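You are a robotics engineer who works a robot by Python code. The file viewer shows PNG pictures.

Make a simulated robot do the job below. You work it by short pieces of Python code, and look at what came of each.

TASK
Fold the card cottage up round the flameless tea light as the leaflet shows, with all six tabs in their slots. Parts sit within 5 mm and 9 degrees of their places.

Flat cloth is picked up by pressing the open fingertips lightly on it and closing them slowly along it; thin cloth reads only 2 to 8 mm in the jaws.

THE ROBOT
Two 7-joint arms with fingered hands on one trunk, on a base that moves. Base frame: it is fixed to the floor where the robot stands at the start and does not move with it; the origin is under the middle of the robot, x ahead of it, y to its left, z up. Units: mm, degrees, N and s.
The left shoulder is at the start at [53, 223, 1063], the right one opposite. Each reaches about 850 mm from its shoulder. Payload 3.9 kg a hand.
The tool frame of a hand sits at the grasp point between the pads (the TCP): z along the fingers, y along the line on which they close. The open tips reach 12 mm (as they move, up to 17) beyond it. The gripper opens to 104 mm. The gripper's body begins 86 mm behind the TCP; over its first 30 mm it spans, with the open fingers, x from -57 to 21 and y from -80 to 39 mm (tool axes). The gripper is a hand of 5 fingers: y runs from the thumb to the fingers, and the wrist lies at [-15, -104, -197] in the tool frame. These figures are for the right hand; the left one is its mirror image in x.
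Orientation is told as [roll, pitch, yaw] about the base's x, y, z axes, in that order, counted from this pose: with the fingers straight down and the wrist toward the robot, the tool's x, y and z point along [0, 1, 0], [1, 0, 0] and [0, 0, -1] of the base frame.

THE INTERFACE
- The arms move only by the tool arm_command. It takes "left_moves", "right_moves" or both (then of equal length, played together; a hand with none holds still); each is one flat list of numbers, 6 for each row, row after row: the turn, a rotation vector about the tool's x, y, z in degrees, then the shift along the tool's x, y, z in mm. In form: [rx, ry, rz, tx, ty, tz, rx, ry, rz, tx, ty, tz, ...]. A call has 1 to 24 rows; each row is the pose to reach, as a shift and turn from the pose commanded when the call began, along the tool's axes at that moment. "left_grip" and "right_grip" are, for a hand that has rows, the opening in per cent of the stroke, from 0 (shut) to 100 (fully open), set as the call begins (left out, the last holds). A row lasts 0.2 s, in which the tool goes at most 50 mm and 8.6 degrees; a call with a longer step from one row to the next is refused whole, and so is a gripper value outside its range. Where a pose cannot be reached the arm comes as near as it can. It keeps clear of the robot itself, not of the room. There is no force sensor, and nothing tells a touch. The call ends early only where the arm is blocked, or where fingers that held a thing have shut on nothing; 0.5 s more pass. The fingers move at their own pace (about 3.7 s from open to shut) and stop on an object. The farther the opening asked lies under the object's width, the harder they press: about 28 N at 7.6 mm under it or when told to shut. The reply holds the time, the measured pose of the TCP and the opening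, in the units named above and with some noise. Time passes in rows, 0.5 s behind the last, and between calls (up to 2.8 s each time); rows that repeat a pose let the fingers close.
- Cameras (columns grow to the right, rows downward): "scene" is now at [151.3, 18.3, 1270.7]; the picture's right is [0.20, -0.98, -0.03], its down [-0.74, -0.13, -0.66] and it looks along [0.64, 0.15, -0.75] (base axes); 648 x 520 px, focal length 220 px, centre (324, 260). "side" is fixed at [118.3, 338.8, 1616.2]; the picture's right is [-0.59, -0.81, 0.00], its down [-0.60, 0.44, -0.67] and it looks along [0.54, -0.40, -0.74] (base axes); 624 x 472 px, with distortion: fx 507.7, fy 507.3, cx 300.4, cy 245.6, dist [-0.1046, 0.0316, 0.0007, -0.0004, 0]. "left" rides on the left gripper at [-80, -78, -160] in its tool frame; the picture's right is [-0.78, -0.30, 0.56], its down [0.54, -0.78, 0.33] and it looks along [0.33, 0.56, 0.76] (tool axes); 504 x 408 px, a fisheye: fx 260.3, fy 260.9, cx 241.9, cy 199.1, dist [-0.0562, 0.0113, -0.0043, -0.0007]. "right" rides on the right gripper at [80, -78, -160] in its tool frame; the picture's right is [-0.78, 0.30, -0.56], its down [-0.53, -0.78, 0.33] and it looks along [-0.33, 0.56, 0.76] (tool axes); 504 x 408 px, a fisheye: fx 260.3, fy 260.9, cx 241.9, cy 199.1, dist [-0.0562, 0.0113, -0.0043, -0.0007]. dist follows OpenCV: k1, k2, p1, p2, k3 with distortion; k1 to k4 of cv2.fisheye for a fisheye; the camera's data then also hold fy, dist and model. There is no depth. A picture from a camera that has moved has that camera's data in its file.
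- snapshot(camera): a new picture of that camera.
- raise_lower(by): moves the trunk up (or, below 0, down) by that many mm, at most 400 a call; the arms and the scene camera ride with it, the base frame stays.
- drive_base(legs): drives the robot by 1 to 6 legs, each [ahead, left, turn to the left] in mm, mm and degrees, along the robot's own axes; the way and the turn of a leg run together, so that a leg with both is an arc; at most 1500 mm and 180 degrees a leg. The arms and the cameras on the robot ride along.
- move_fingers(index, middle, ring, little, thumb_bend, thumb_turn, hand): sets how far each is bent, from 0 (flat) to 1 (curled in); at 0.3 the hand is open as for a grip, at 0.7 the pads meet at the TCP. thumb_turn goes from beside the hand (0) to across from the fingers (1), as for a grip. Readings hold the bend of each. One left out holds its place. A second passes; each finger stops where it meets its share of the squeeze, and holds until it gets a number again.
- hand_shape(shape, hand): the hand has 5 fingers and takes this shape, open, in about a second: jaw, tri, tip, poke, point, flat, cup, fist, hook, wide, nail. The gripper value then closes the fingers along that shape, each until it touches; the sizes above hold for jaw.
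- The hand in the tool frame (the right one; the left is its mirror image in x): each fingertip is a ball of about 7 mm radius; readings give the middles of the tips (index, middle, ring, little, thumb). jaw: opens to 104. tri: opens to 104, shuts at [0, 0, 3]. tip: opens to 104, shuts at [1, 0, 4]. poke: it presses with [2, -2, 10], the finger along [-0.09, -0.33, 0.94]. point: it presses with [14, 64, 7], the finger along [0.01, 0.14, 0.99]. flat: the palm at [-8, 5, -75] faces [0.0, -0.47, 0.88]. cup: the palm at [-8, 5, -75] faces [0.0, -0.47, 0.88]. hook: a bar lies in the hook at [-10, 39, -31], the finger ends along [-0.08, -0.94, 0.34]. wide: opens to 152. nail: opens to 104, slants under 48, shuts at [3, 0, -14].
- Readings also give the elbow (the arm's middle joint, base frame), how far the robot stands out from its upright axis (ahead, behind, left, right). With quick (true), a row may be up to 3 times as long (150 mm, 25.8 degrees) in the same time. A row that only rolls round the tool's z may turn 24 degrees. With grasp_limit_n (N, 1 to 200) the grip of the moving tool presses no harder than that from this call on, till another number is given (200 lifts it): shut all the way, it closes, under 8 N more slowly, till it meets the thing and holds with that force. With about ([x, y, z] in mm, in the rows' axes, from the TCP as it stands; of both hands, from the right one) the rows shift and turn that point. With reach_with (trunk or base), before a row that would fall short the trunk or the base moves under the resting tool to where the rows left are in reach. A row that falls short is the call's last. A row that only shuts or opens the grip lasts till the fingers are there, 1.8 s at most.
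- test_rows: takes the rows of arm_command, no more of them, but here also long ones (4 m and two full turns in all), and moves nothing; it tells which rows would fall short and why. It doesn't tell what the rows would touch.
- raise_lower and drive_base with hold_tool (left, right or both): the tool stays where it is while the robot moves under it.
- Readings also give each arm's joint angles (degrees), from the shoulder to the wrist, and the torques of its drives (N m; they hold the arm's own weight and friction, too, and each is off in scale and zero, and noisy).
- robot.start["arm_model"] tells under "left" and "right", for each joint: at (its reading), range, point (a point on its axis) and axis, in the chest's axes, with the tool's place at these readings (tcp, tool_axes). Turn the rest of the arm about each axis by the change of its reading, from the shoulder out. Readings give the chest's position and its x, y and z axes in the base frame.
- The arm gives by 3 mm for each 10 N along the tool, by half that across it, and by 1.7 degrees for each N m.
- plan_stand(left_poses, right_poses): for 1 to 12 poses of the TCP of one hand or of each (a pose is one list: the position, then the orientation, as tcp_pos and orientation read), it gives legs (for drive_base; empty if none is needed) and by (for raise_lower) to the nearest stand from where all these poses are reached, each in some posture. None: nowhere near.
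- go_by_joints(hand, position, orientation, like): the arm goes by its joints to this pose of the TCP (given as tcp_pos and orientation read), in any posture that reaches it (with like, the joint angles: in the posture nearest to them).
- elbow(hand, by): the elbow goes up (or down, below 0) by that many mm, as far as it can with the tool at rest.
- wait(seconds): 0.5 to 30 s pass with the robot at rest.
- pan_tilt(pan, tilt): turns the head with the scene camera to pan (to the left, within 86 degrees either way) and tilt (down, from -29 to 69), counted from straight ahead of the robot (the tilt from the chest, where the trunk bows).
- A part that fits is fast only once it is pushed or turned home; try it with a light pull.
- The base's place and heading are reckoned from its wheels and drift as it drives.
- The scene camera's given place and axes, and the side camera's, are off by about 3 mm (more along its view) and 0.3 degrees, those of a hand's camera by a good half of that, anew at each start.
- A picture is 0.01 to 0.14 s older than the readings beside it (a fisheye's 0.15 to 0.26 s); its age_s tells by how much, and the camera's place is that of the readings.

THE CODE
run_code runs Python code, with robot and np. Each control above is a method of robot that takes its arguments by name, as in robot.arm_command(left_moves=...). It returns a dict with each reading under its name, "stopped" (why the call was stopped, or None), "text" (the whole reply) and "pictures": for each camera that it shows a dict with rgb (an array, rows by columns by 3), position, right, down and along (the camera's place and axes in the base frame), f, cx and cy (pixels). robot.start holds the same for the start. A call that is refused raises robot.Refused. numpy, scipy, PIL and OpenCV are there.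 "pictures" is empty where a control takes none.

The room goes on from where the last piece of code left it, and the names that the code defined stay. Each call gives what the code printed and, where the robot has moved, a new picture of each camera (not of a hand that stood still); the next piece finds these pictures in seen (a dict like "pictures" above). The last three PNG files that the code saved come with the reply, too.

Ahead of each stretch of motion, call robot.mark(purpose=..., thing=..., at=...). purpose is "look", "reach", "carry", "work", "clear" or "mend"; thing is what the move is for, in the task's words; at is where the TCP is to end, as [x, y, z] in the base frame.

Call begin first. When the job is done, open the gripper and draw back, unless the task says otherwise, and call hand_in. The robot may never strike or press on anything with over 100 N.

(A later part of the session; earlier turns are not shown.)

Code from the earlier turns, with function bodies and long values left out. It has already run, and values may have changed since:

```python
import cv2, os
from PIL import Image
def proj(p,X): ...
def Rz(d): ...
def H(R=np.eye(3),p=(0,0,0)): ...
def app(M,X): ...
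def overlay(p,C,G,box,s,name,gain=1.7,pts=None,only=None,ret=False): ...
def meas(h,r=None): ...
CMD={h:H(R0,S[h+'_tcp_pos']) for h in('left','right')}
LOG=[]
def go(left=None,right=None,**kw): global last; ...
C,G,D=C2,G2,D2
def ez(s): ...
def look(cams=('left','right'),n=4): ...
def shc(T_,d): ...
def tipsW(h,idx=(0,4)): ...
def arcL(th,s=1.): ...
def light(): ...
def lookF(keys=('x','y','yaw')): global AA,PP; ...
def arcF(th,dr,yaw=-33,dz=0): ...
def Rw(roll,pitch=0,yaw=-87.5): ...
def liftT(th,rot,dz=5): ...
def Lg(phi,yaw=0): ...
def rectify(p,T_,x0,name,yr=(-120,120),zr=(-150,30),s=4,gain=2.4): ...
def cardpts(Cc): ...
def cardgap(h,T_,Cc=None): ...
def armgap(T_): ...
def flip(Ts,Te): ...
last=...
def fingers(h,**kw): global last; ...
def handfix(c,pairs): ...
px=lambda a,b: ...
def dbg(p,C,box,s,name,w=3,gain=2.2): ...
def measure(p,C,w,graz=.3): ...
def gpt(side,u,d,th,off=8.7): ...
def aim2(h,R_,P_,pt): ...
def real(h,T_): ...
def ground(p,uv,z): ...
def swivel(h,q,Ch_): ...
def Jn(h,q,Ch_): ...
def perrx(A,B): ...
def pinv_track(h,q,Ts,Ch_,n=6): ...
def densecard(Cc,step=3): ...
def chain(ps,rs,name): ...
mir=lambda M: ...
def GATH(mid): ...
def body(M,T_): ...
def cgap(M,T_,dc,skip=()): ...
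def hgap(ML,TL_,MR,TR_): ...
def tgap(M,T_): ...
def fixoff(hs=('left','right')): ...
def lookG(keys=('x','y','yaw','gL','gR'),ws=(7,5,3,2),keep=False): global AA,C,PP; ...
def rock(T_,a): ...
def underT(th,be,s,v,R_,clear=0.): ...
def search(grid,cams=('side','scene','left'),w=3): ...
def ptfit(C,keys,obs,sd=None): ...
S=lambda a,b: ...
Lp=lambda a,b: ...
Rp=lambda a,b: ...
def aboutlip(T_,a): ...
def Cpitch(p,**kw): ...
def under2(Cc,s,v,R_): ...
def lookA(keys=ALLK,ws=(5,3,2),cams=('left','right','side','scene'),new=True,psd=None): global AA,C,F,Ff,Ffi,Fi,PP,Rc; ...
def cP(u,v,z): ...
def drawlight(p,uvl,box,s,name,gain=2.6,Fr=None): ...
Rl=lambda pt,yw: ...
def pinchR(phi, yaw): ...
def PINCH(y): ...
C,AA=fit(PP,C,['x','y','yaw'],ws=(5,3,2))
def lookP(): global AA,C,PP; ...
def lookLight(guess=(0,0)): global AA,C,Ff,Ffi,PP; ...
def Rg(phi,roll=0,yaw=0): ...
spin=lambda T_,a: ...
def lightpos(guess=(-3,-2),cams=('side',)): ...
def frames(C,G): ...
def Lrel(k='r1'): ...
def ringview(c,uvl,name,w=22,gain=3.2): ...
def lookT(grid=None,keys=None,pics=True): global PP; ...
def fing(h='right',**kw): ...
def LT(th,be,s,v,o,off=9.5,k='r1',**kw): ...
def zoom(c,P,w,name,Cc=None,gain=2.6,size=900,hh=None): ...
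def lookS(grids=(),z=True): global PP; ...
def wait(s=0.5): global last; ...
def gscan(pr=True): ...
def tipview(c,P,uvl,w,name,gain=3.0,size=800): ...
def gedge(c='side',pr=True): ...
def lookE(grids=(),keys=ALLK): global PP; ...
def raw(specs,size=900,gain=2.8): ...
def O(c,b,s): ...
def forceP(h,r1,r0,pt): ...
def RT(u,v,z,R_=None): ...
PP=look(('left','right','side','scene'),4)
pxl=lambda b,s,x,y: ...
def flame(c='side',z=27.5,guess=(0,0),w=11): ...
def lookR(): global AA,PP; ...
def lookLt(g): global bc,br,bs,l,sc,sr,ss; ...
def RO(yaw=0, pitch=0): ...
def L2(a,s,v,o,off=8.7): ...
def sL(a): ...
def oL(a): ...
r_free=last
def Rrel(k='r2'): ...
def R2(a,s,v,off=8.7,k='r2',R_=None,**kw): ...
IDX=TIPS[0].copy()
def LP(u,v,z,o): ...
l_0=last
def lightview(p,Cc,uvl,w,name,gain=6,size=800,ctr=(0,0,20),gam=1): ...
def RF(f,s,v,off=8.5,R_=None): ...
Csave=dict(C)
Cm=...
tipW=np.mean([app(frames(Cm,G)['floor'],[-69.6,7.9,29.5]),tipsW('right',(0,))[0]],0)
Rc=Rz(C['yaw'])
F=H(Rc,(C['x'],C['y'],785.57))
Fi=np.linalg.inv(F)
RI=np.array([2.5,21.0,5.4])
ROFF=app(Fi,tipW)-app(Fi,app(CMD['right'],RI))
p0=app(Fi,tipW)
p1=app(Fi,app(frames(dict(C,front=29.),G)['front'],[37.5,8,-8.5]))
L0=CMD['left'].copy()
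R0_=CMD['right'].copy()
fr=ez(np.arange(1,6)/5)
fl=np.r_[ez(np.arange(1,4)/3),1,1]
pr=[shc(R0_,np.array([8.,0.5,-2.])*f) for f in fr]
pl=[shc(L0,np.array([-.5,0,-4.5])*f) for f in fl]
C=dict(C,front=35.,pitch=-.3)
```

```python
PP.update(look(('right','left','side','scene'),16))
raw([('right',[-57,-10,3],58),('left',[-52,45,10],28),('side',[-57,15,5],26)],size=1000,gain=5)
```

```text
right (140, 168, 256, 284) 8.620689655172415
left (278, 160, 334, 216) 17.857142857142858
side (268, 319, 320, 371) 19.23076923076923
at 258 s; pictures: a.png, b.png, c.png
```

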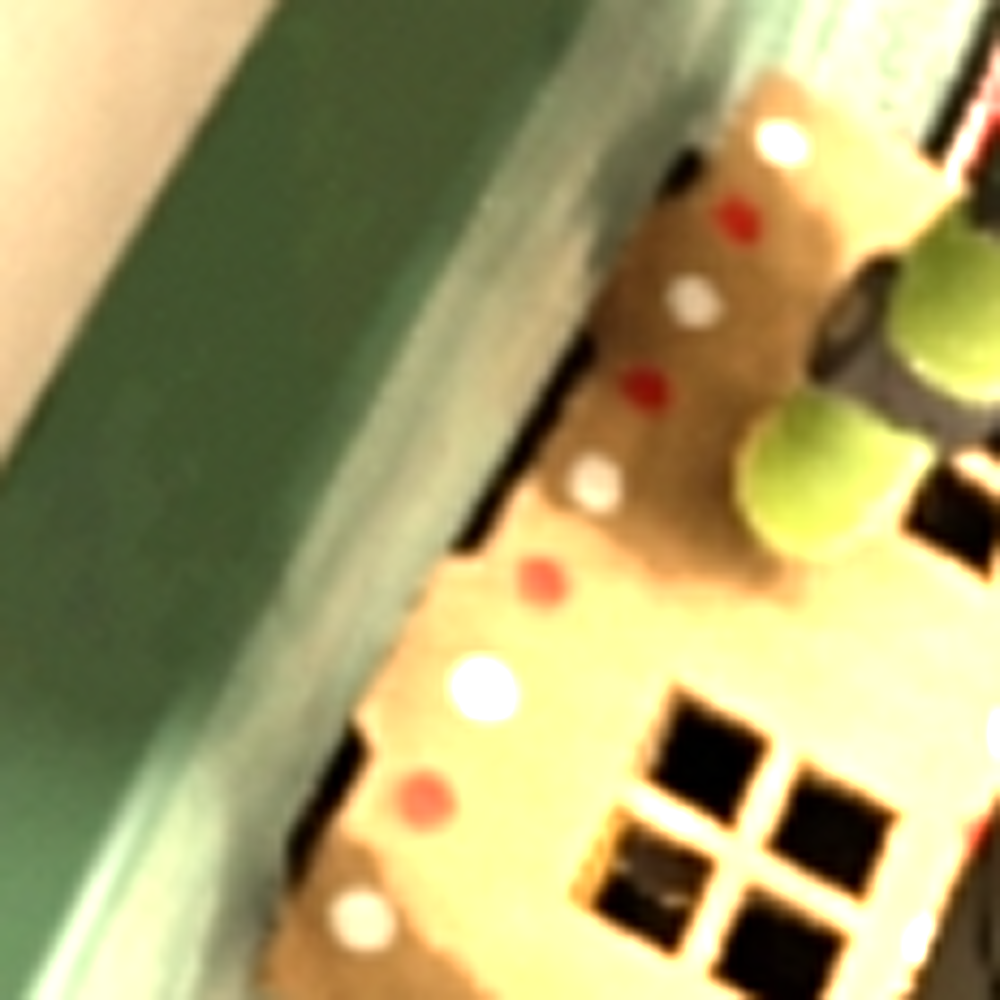

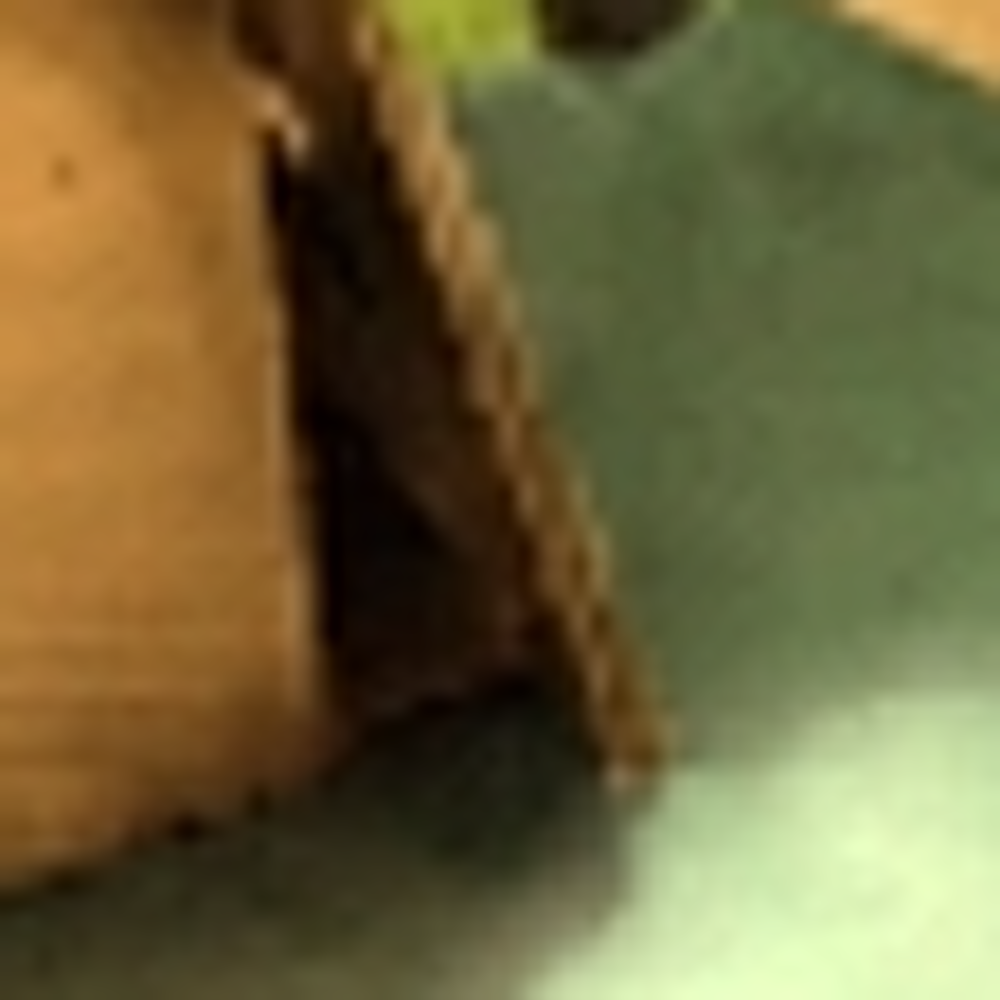

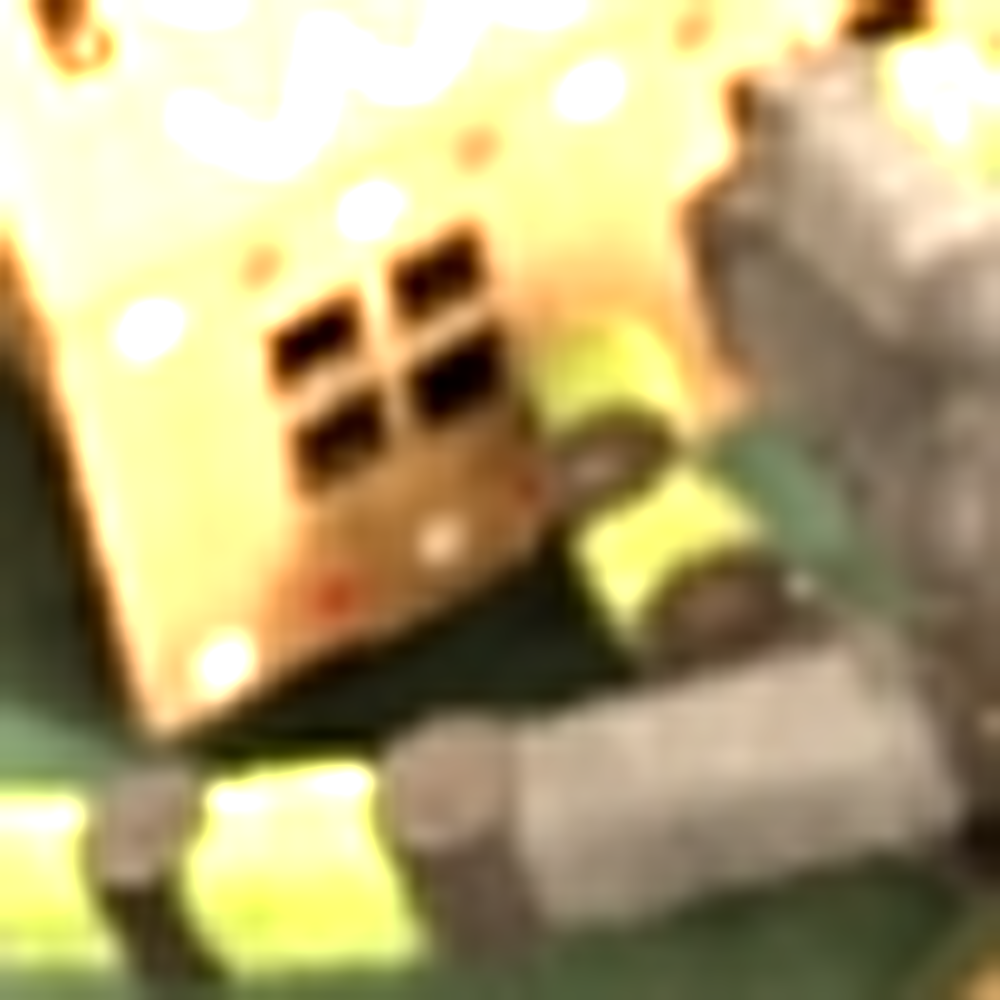

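```python
Q=look(('side','scene'),24)
im=Q['side']['rgb'].astype(np.float32)
src=np.float32([[184,99],[312.5,33],[361,136],[243,219]]); dst=np.float32([[0,0],[1400,0],[1400,1000],[0,1000]])
w_=cv2.warpPerspective(im,cv2.getPerspectiveTransform(src,dst),(1400,1000),flags=cv2.INTER_LANCZOS4)
Image.fromarray(np.clip(w_*1.8,0,255).astype(np.uint8)).save('a.png')
overlay(PP['left'],None,G,(0,95,90,240),7,'b.png',1.7)
import os,glob
print(sorted(glob.glob('*.png')))
```

```text
['a.png', 'b.png', 'c.png', 'd.png', 'x.png']
at 258 s; pictures: a.png, b.png
```

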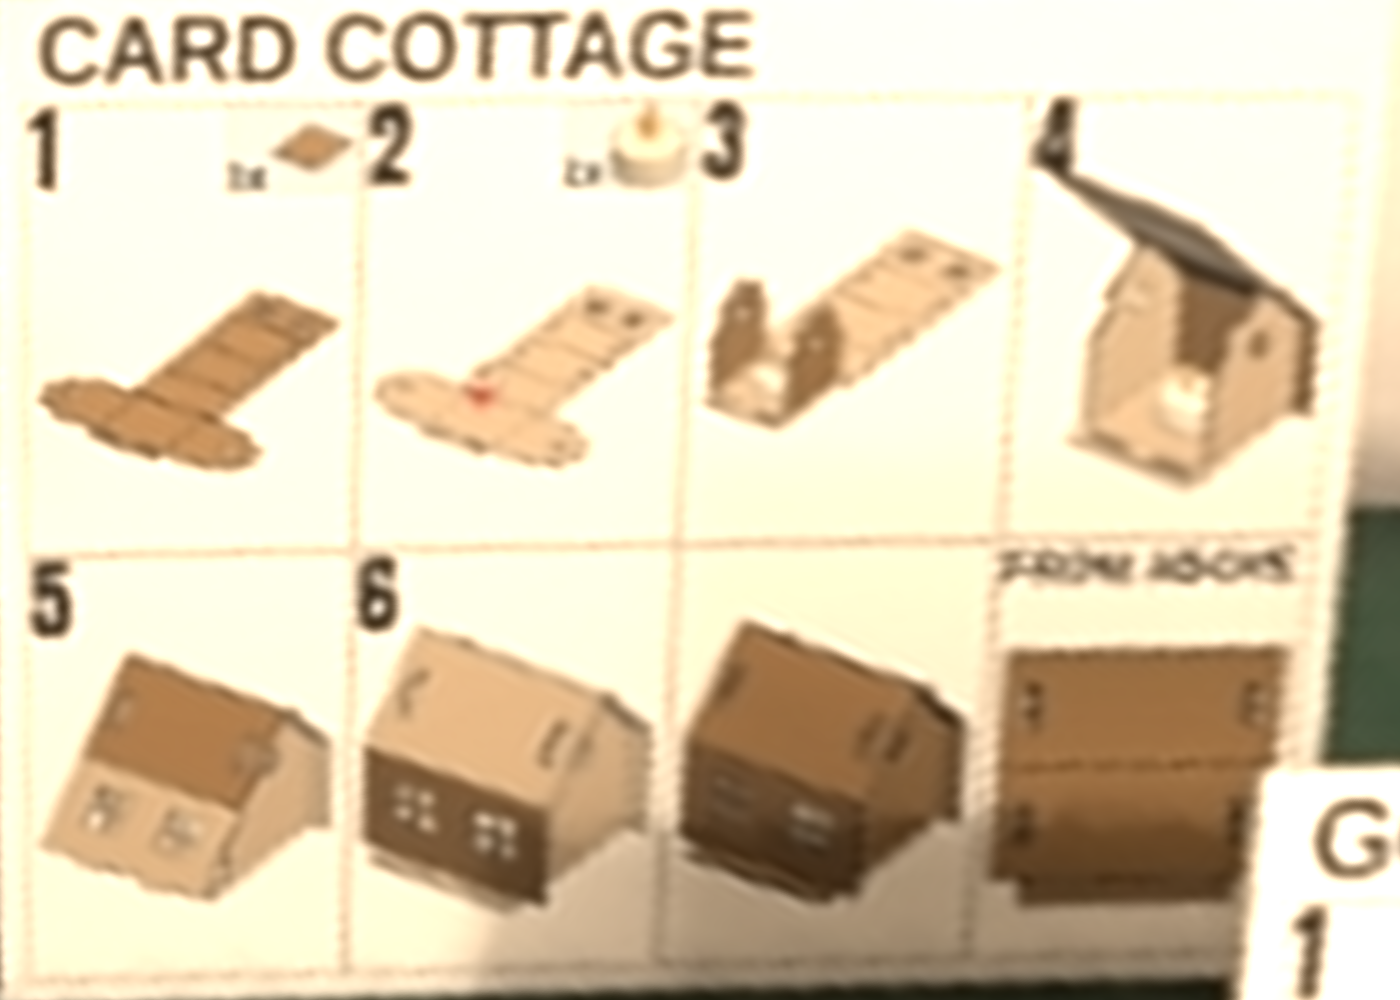

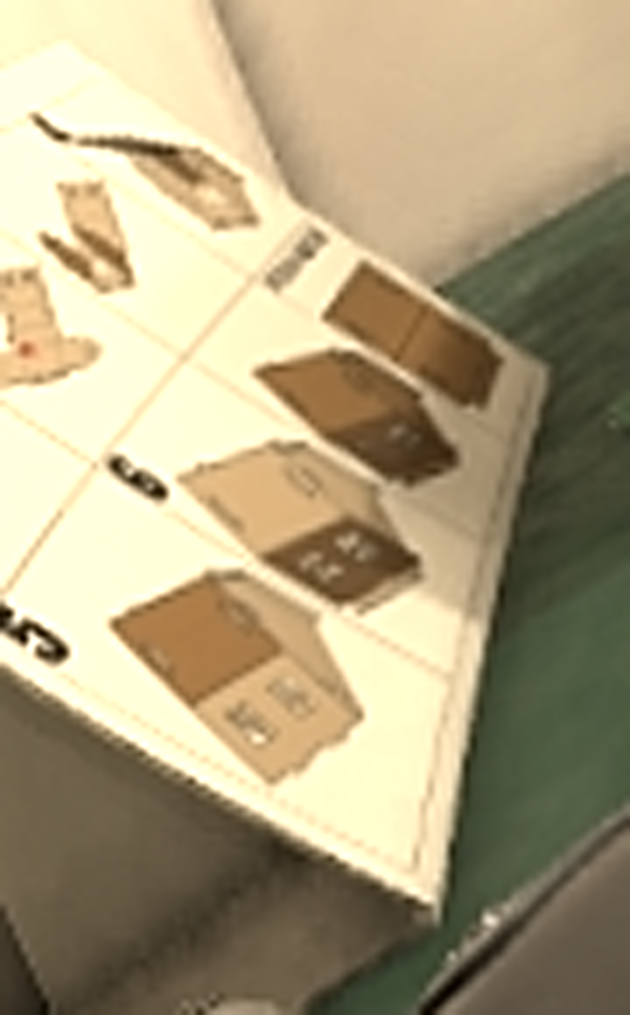

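```python
L0=CMD['left'].copy(); Rlip=CMD['right'].copy()
dd=[(-3,0,0),(-6.5,0,-2),(-9,0,-7),(-10,0,-12),(-9.5,0,-14),(-6,0,-13.5),(-2,0,-12),(1,0,-10.5),(3,0,-9.5)]
pr=[shc(Rlip,d) for d in dd]; pl=[L0]*5+[shc(L0,np.array([-1.5,0,-2.5])*f) for f in(.4,.8,1,1)]
robot.mark(purpose='work',thing='front wall tabs into the floor slots',at=pr[-1][:3,3].round(0).tolist())
go(left=pl,right=pr); print(forceP('right',last,r_free,RI),forceP('left',last,l_0,IDX))
lookR(); C=dict(C,pitch=-.3)
print(app(Fi,app(meas('right'),last['right_fingertips'][0])),app(Fi,app(meas('right',LOG[-2][0]),LOG[-2][0]['right_fingertips'][0])))
raw([('right',[-50,-10,25],75),('left',[-30,45,40],65),('side',[-30,0,50],50)],size=1000,gain=3.2)
```

```text
t 260.5 stopped None
left tcp [608.3, 147.1, 815.4] [-28.4, -18.8, -91.9] err [ 1.73 -2.   12.34 -2.78  0.52  1.71] open 0.0
   q [55.1, 37.5, -33.1, 73.1, 112.9, -100.9, -51.8] tau [8.44, 4.11, -2.12, 4.16, -1.62, -2.43, -0.57]
   bend [0.0, 0.0, 0.01, 0.0, 0.7, 0.0] tips [[-10.4, 97.7, -25.9], [8.8, 109.1, -24.3], [31.1, 96.7, -24.0], [54.8, 75.2, -36.8], [-41.2, 55.5, -47.0]]
right tcp [523.7, 27.4, 803.3] [-64.7, 3.5, 95.4] err [-8.46  1.13 -0.86  0.24  0.69  0.79] open 65.5
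   q [85.9, 24.1, -115.2, 132.7, -11.7, -60.7, 16.1] tau [12.82, 2.91, 7.33, -2.61, -1.86, -1.93, -0.15]
   bend [0.6, 0.03, 1.0, 1.0, 0.35, 0.96] tips [[6.4, 20.1, 4.3], [-11.6, 102.4, -14.6], [-24.8, -9.4, -62.1], [-35.8, -9.6, -66.7], [-3.7, -60.3, 0.9]]
(array([-12. ,  -1.3,  -0.4]), array([0.8, 0.8, 0.6])) (array([ 9.5,  2.1, 13.4]), array([0.4, 0.8, 0.3]))
[-57.93   6.77   8.89] [-57.08   6.49  21.3 ]
right (165, 174, 315, 324) 6.666666666666667
left (217, 106, 347, 236) 7.6923076923076925
side (243, 268, 343, 368) 10.0
at 261 s; pictures: scene, right, side, a.png, b.png, c.png
```

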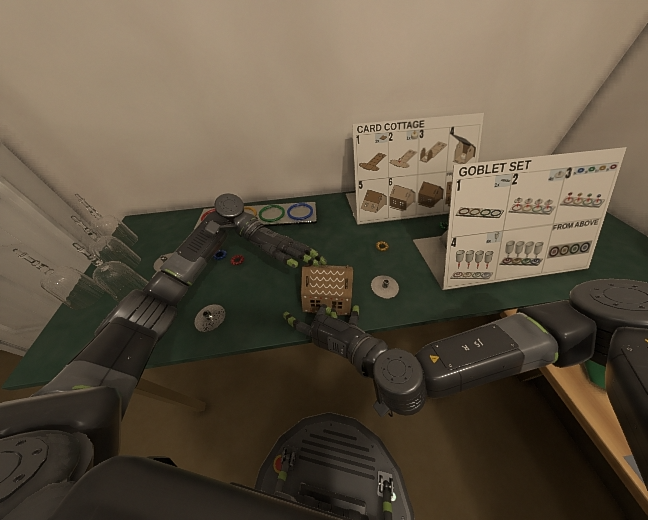

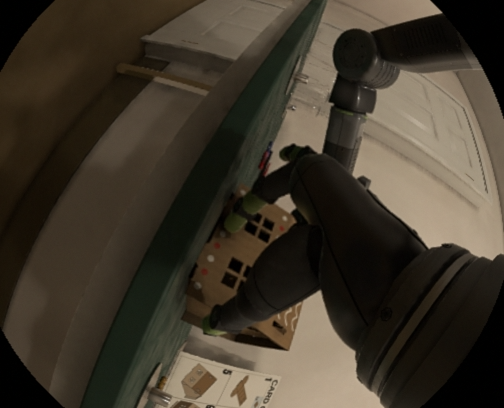

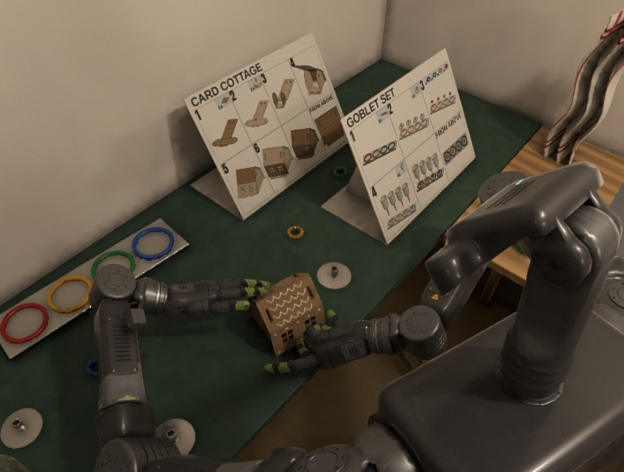

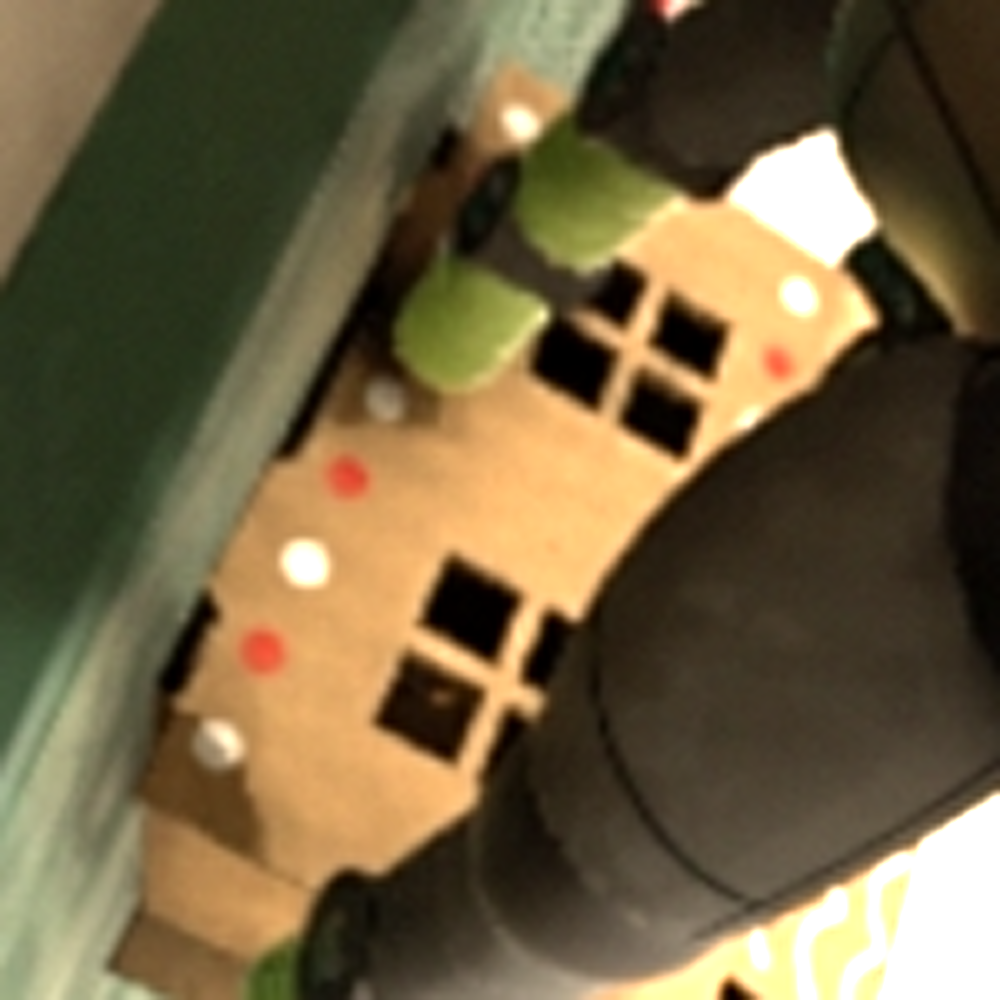

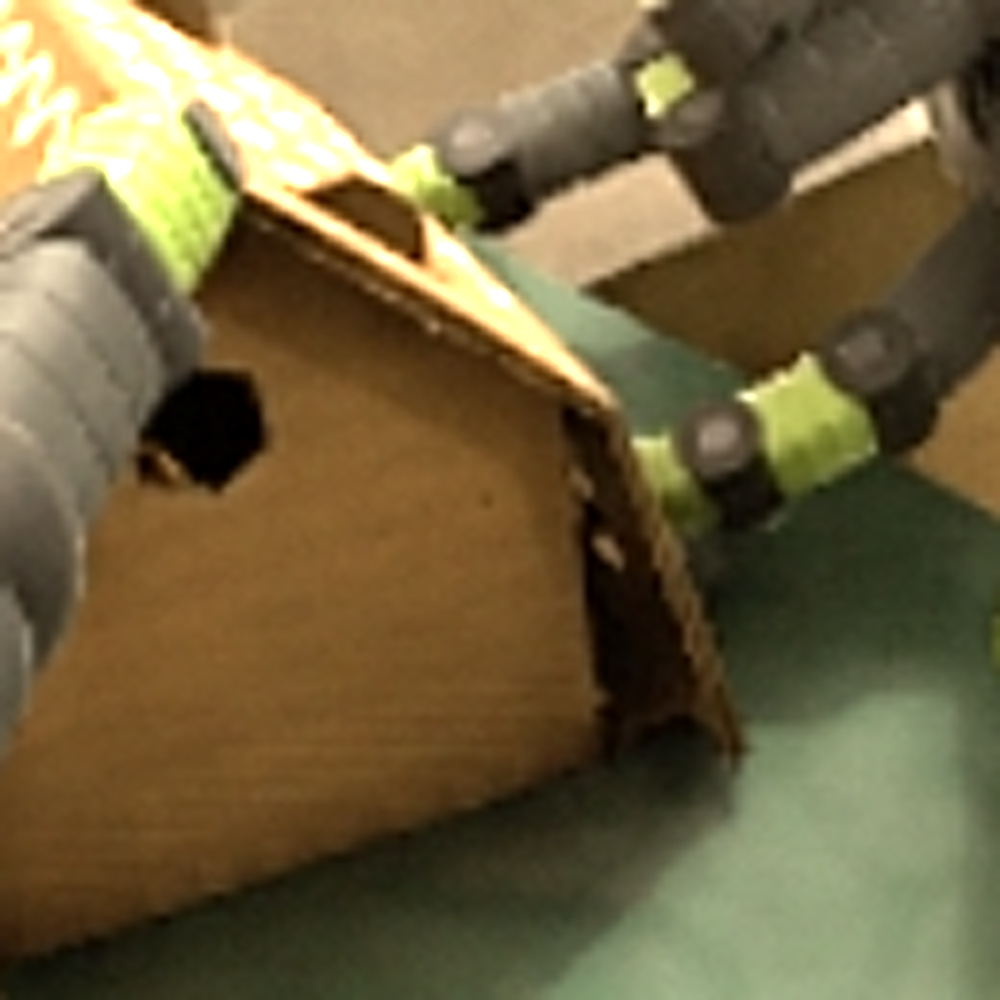

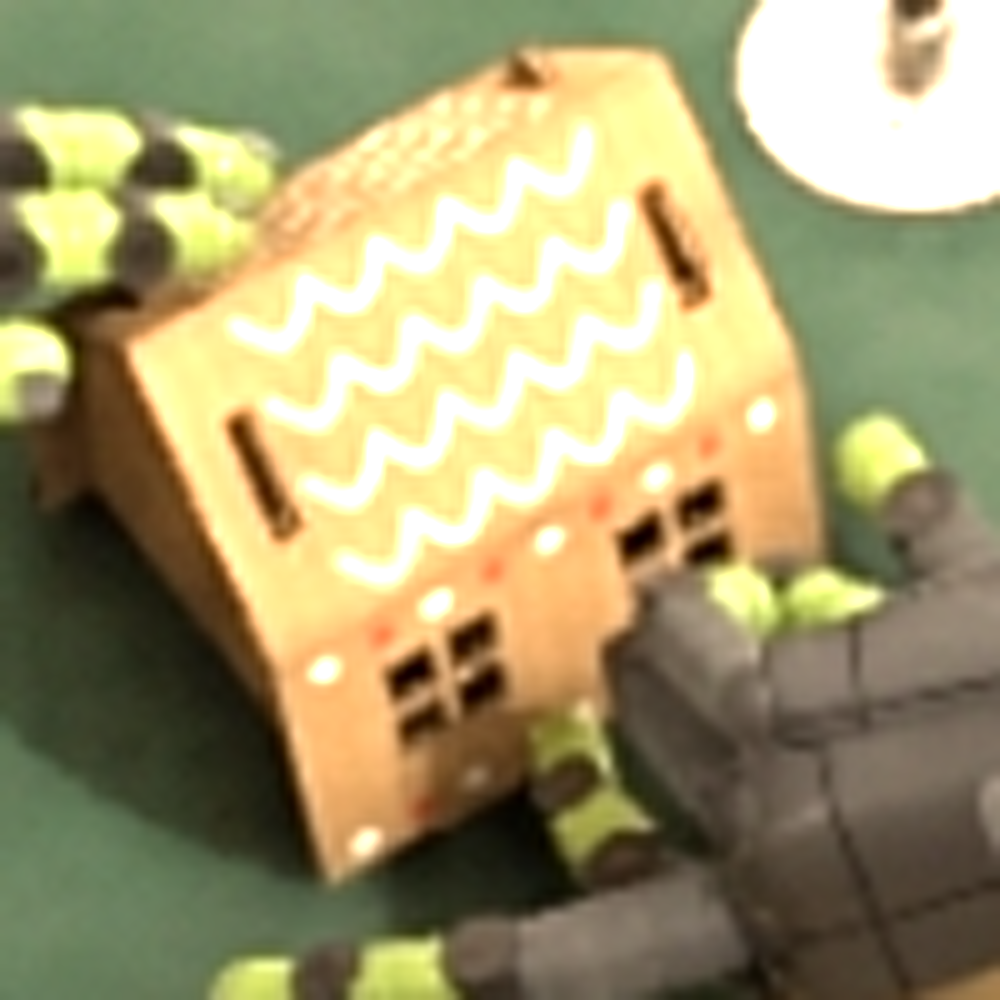

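```python
PP.update(look(('right','left','side','scene'),16))
C=dict(C,x=585.,yaw=-2.,pitch=0.,onlip=0,front=31.,r2=90.6)
lookA(('r2','front','x','y','yaw'),new=False,ws=(5,3,2),psd={'r2':1,'front':3}); Lrel('r1'); Rrel('front')
def wallview(p,Cc,name,s0=36,s1=68,v0=62,v1=-62,k=12,gain=4.5,n=-1.2):
    Fq=frames(Cc,G)['front']; vv,sv=np.meshgrid(np.linspace(v0,v1,int(abs(v0-v1)*k)),np.linspace(s0,s1,int((s1-s0)*k)))
    uv=proj(p,app(Fq,np.c_[sv.ravel(),vv.ravel(),np.full(vv.size,n)])).reshape(*vv.shape,2).astype(np.float32)
    a=cv2.remap(p['rgb'].astype(np.float32),uv[...,0],uv[...,1],cv2.INTER_CUBIC)
    if name: Image.fromarray(np.clip(255*(np.clip(a*gain/255,0,1))**.75,0,255).astype(np.uint8)).save(name)
    return a,sv[:,0],vv[0]
a,sv,vv=wallview(AA['right'],C,'c.png',gain=2.8)
for lo,hi in((-10,-2),(-29,-18),(-42,-36),(-54,-48)):
    m=(vv>lo)&(vv<hi); print((lo,hi),[(round(float(s),1),a[i,m].mean(0).round(0).astype(int).tolist()) for i,s in enumerate(sv) if i%6==0 and 56<s<65.5])
```

```text
{'r2': (91.1, 0.5), 'front': (30.7, 0.8), 'x': (585.3, 0.4), 'y': (37.1, 0.3), 'yaw': (-1.4, 0.1)} {'left': 31, 'right': 73, 'side': 101, 'scene': 91} rms 0.28
left [ 2.7 -5.1 13.5 -2.8  0.6  1.7] idx/mid/thumb in floor [[20.9, 27.9, 91.8], [36.9, 13.6, 85.5], [4.3, 78.7, 109.7]]
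right [-9.1  5.1  4.7  0.1  0.5  0.8] idx/mid/thumb in floor [[-65.3, 9.4, 11.9], [-84.7, 91.3, 30.9], [-54.6, -69.5, 27.7]]
L tips in r1 [[38.9, 27.9, -6.0], [23.1, 13.6, -12.9], [-0.8, 21.7, -16.7], [63.2, 78.7, -6.8]]
R idx in front cam [ 51.3   9.4 -10.5] cmd [47.3  8.8  3.1]
(-10, -2) [(56.1, [43, 31, 17]), (56.6, [42, 31, 17]), (57.1, [43, 31, 17]), (57.6, [43, 32, 18]), (58.1, [42, 31, 19]), (58.6, [38, 28, 18]), (59.1, [29, 21, 13]), (59.6, [17, 12, 5]), (60.1, [8, 4, 0]), (60.6, [4, 1, -1]), (61.1, [7, 6, 2]), (61.6, [17, 16, 10]), (62.1, [29, 28, 21]), (62.6, [37, 36, 27]), (63.1, [41, 40, 30]), (63.6, [43, 41, 31]), (64.1, [44, 43, 31]), (64.6, [45, 44, 32]), (65.1, [46, 44, 32])]
(-29, -18) [(56.1, [65, 49, 30]), (56.6, [62, 46, 28]), (57.1, [62, 46, 27]), (57.6, [61, 45, 27]), (58.1, [61, 45, 27]), (58.6, [61, 45, 27]), (59.1, [60, 45, 27]), (59.6, [60, 45, 27]), (60.1, [60, 45, 28]), (60.6, [57, 44, 27]), (61.1, [52, 40, 25]), (61.6, [45, 37, 23]), (62.1, [42, 37, 25]), (62.6, [42, 39, 28]), (63.1, [42, 41, 31]), (63.6, [43, 43, 32]), (64.1, [43, 43, 33]), (64.6, [44, 44, 33]), (65.1, [44, 44, 33])]
(-42, -36) [(56.1, [61, 44, 27]), (56.6, [60, 44, 27]), (57.1, [59, 44, 27]), (57.6, [58, 44, 27]), (58.1, [53, 40, 25]), (58.6, [43, 32, 20]), (59.1, [32, 23, 13]), (59.6, [18, 12, 5]), (60.1, [7, 3, 0]), (60.6, [3, 1, -1]), (61.1, [5, 4, 1]), (61.6, [14, 13, 8]), (62.1, [25, 25, 19]), (62.6, [30, 30, 23]), (63.1, [30, 31, 23]), (63.6, [29, 29, 21]), (64.1, [29, 29, 21]), (64.6, [30, 30, 22]), (65.1, [32, 32, 23])]
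(-54, -48) [(56.1, [30, 21, 10]), (56.6, [29, 20, 9]), (57.1, [29, 20, 9]), (57.6, [27, 19, 9]), (58.1, [24, 16, 7]), (58.6, [20, 14, 5]), (59.1, [19, 14, 6]), (59.6, [20, 17, 10]), (60.1, [23, 20, 13]), (60.6, [25, 23, 16]), (61.1, [27, 26, 19]), (61.6, [28, 27, 20]), (62.1, [28, 28, 20]), (62.6, [28, 28, 20]), (63.1, [30, 29, 21]), (63.6, [33, 32, 24]), (64.1, [37, 36, 27]), (64.6, [40, 39, 30]), (65.1, [42, 41, 31])]
at 261 s; pictures: a.png, b.png, c.png
```

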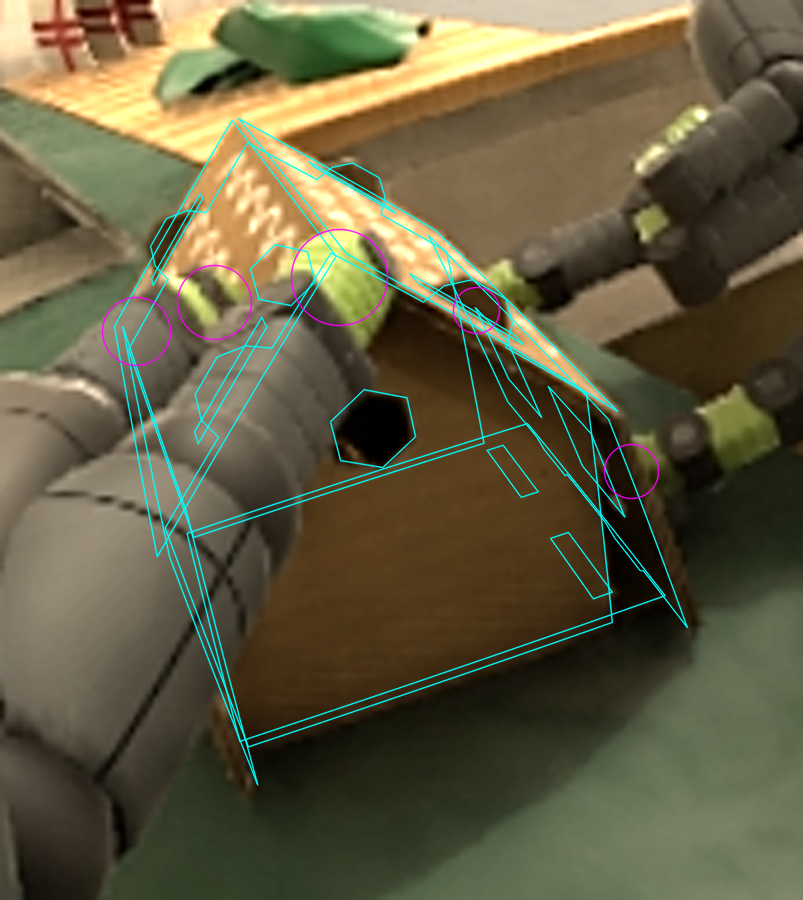

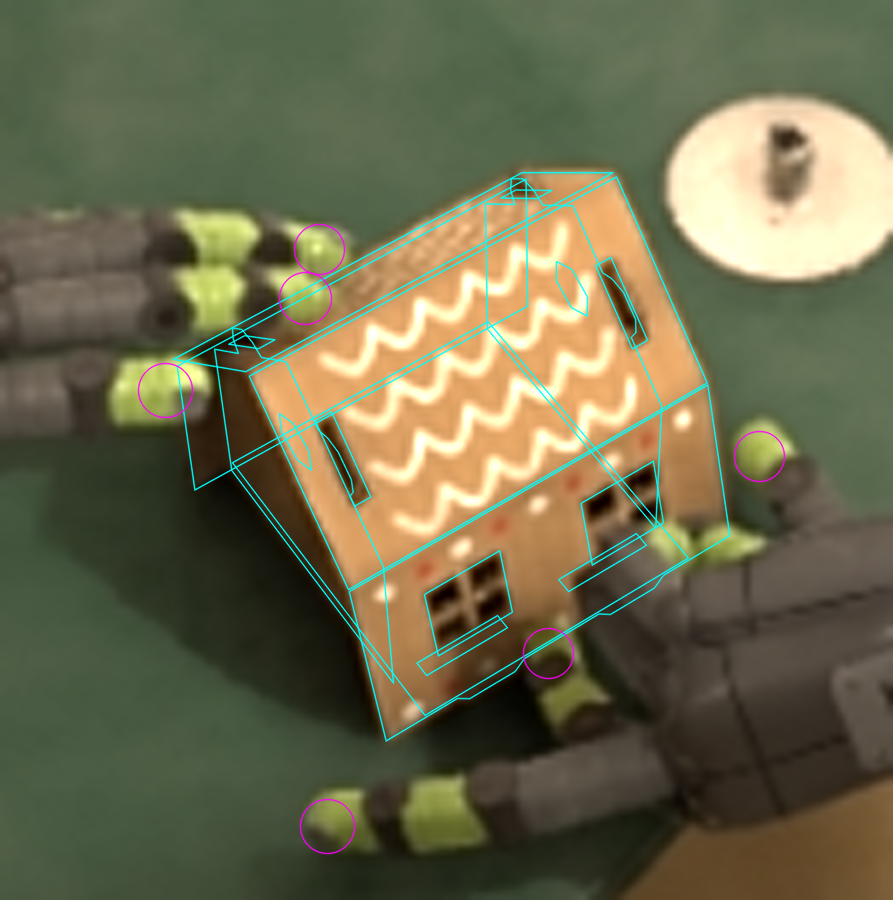

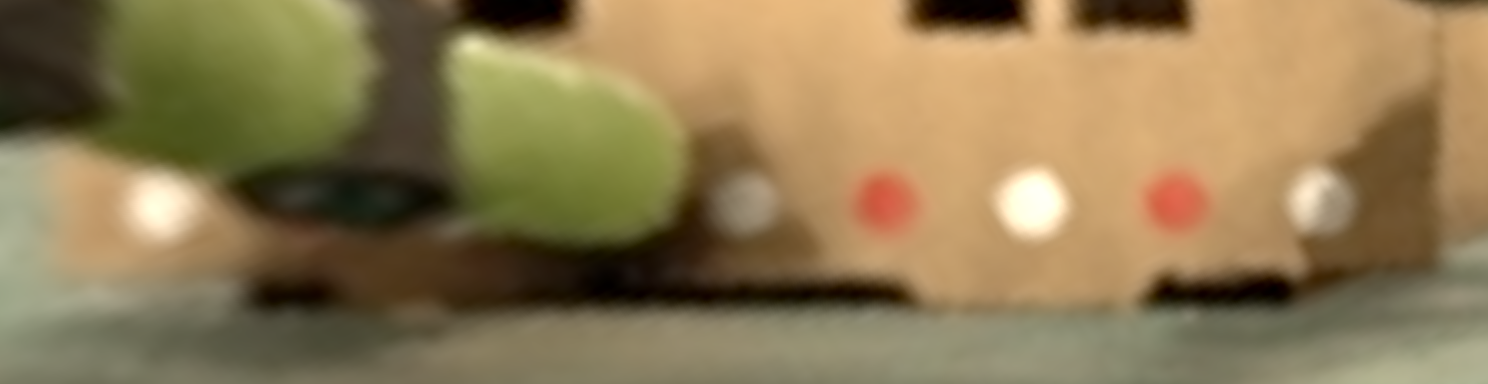

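```python
R1_=CMD['right'].copy()
pr=[shc(R1_,d) for d in((1,0,2),(2.4,0,4.7),(3.4,0,7))]
robot.mark(purpose='work',thing='front wall tabs into the floor slots',at=pr[-1][:3,3].round(0).tolist())
go(right=pr); print(forceP('right',last,r_free,RI),forceP('left',last,l_0,IDX))
print(app(Fi,app(meas('right'),last['right_fingertips'][0])),app(Fi,app(meas('right',LOG[-2][0]),LOG[-2][0]['right_fingertips'][0])))
PP=look(('right','left','side','scene'),10)
raw([('right',[-50,-10,25],75),('left',[-30,45,40],65),('side',[-30,0,50],50)],size=1000,gain=3.2)
```

```text
t 261.6 stopped None
left tcp [610.3, 146.0, 814.9] [-28.8, -18.8, -91.4] err [ 3.73 -3.1  11.84 -2.76  0.89  2.09] open 96.2
   q [55.1, 37.5, -33.0, 72.9, 113.0, -100.7, -51.5] tau [7.1, 4.29, -2.44, 5.1, -1.68, -2.99, -0.6]
   bend [0.0, 0.0, 0.01, 0.0, 0.7, 0.0] tips [[-11.6, 97.0, -25.3], [10.3, 106.9, -20.0], [31.1, 96.7, -24.0], [54.8, 75.2, -36.8], [-41.2, 55.5, -47.0]]
right tcp [527.0, 26.5, 809.5] [-64.5, 3.6, 95.6] err [-8.56  0.31 -1.66  0.12  0.88  0.97] open 66.4
   q [87.0, 24.2, -114.5, 132.9, -9.9, -60.2, 15.7] tau [14.44, 2.52, 8.26, -2.72, -2.21, -2.3, -0.31]
   bend [0.59, 0.03, 1.0, 1.0, 0.35, 0.96] tips [[6.4, 20.1, 4.3], [-11.6, 102.4, -14.6], [-24.8, -9.4, -62.1], [-35.8, -9.6, -66.7], [-3.7, -60.3, 0.9]]
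(array([-12.5,   0.6,  -2.8]), array([0.8, 0.8, 0.6])) (array([11.7,  1.9, 14.1]), array([0.4, 0.8, 0.3]))
[-59.26   7.56  15.06] [-62.49   8.41   8.89]
right (157, 174, 307, 324) 6.666666666666667
left (217, 108, 347, 238) 7.6923076923076925
side (242, 266, 342, 366) 10.0
at 262 s; pictures: scene, right, left, side, a.png, b.png, c.png
```

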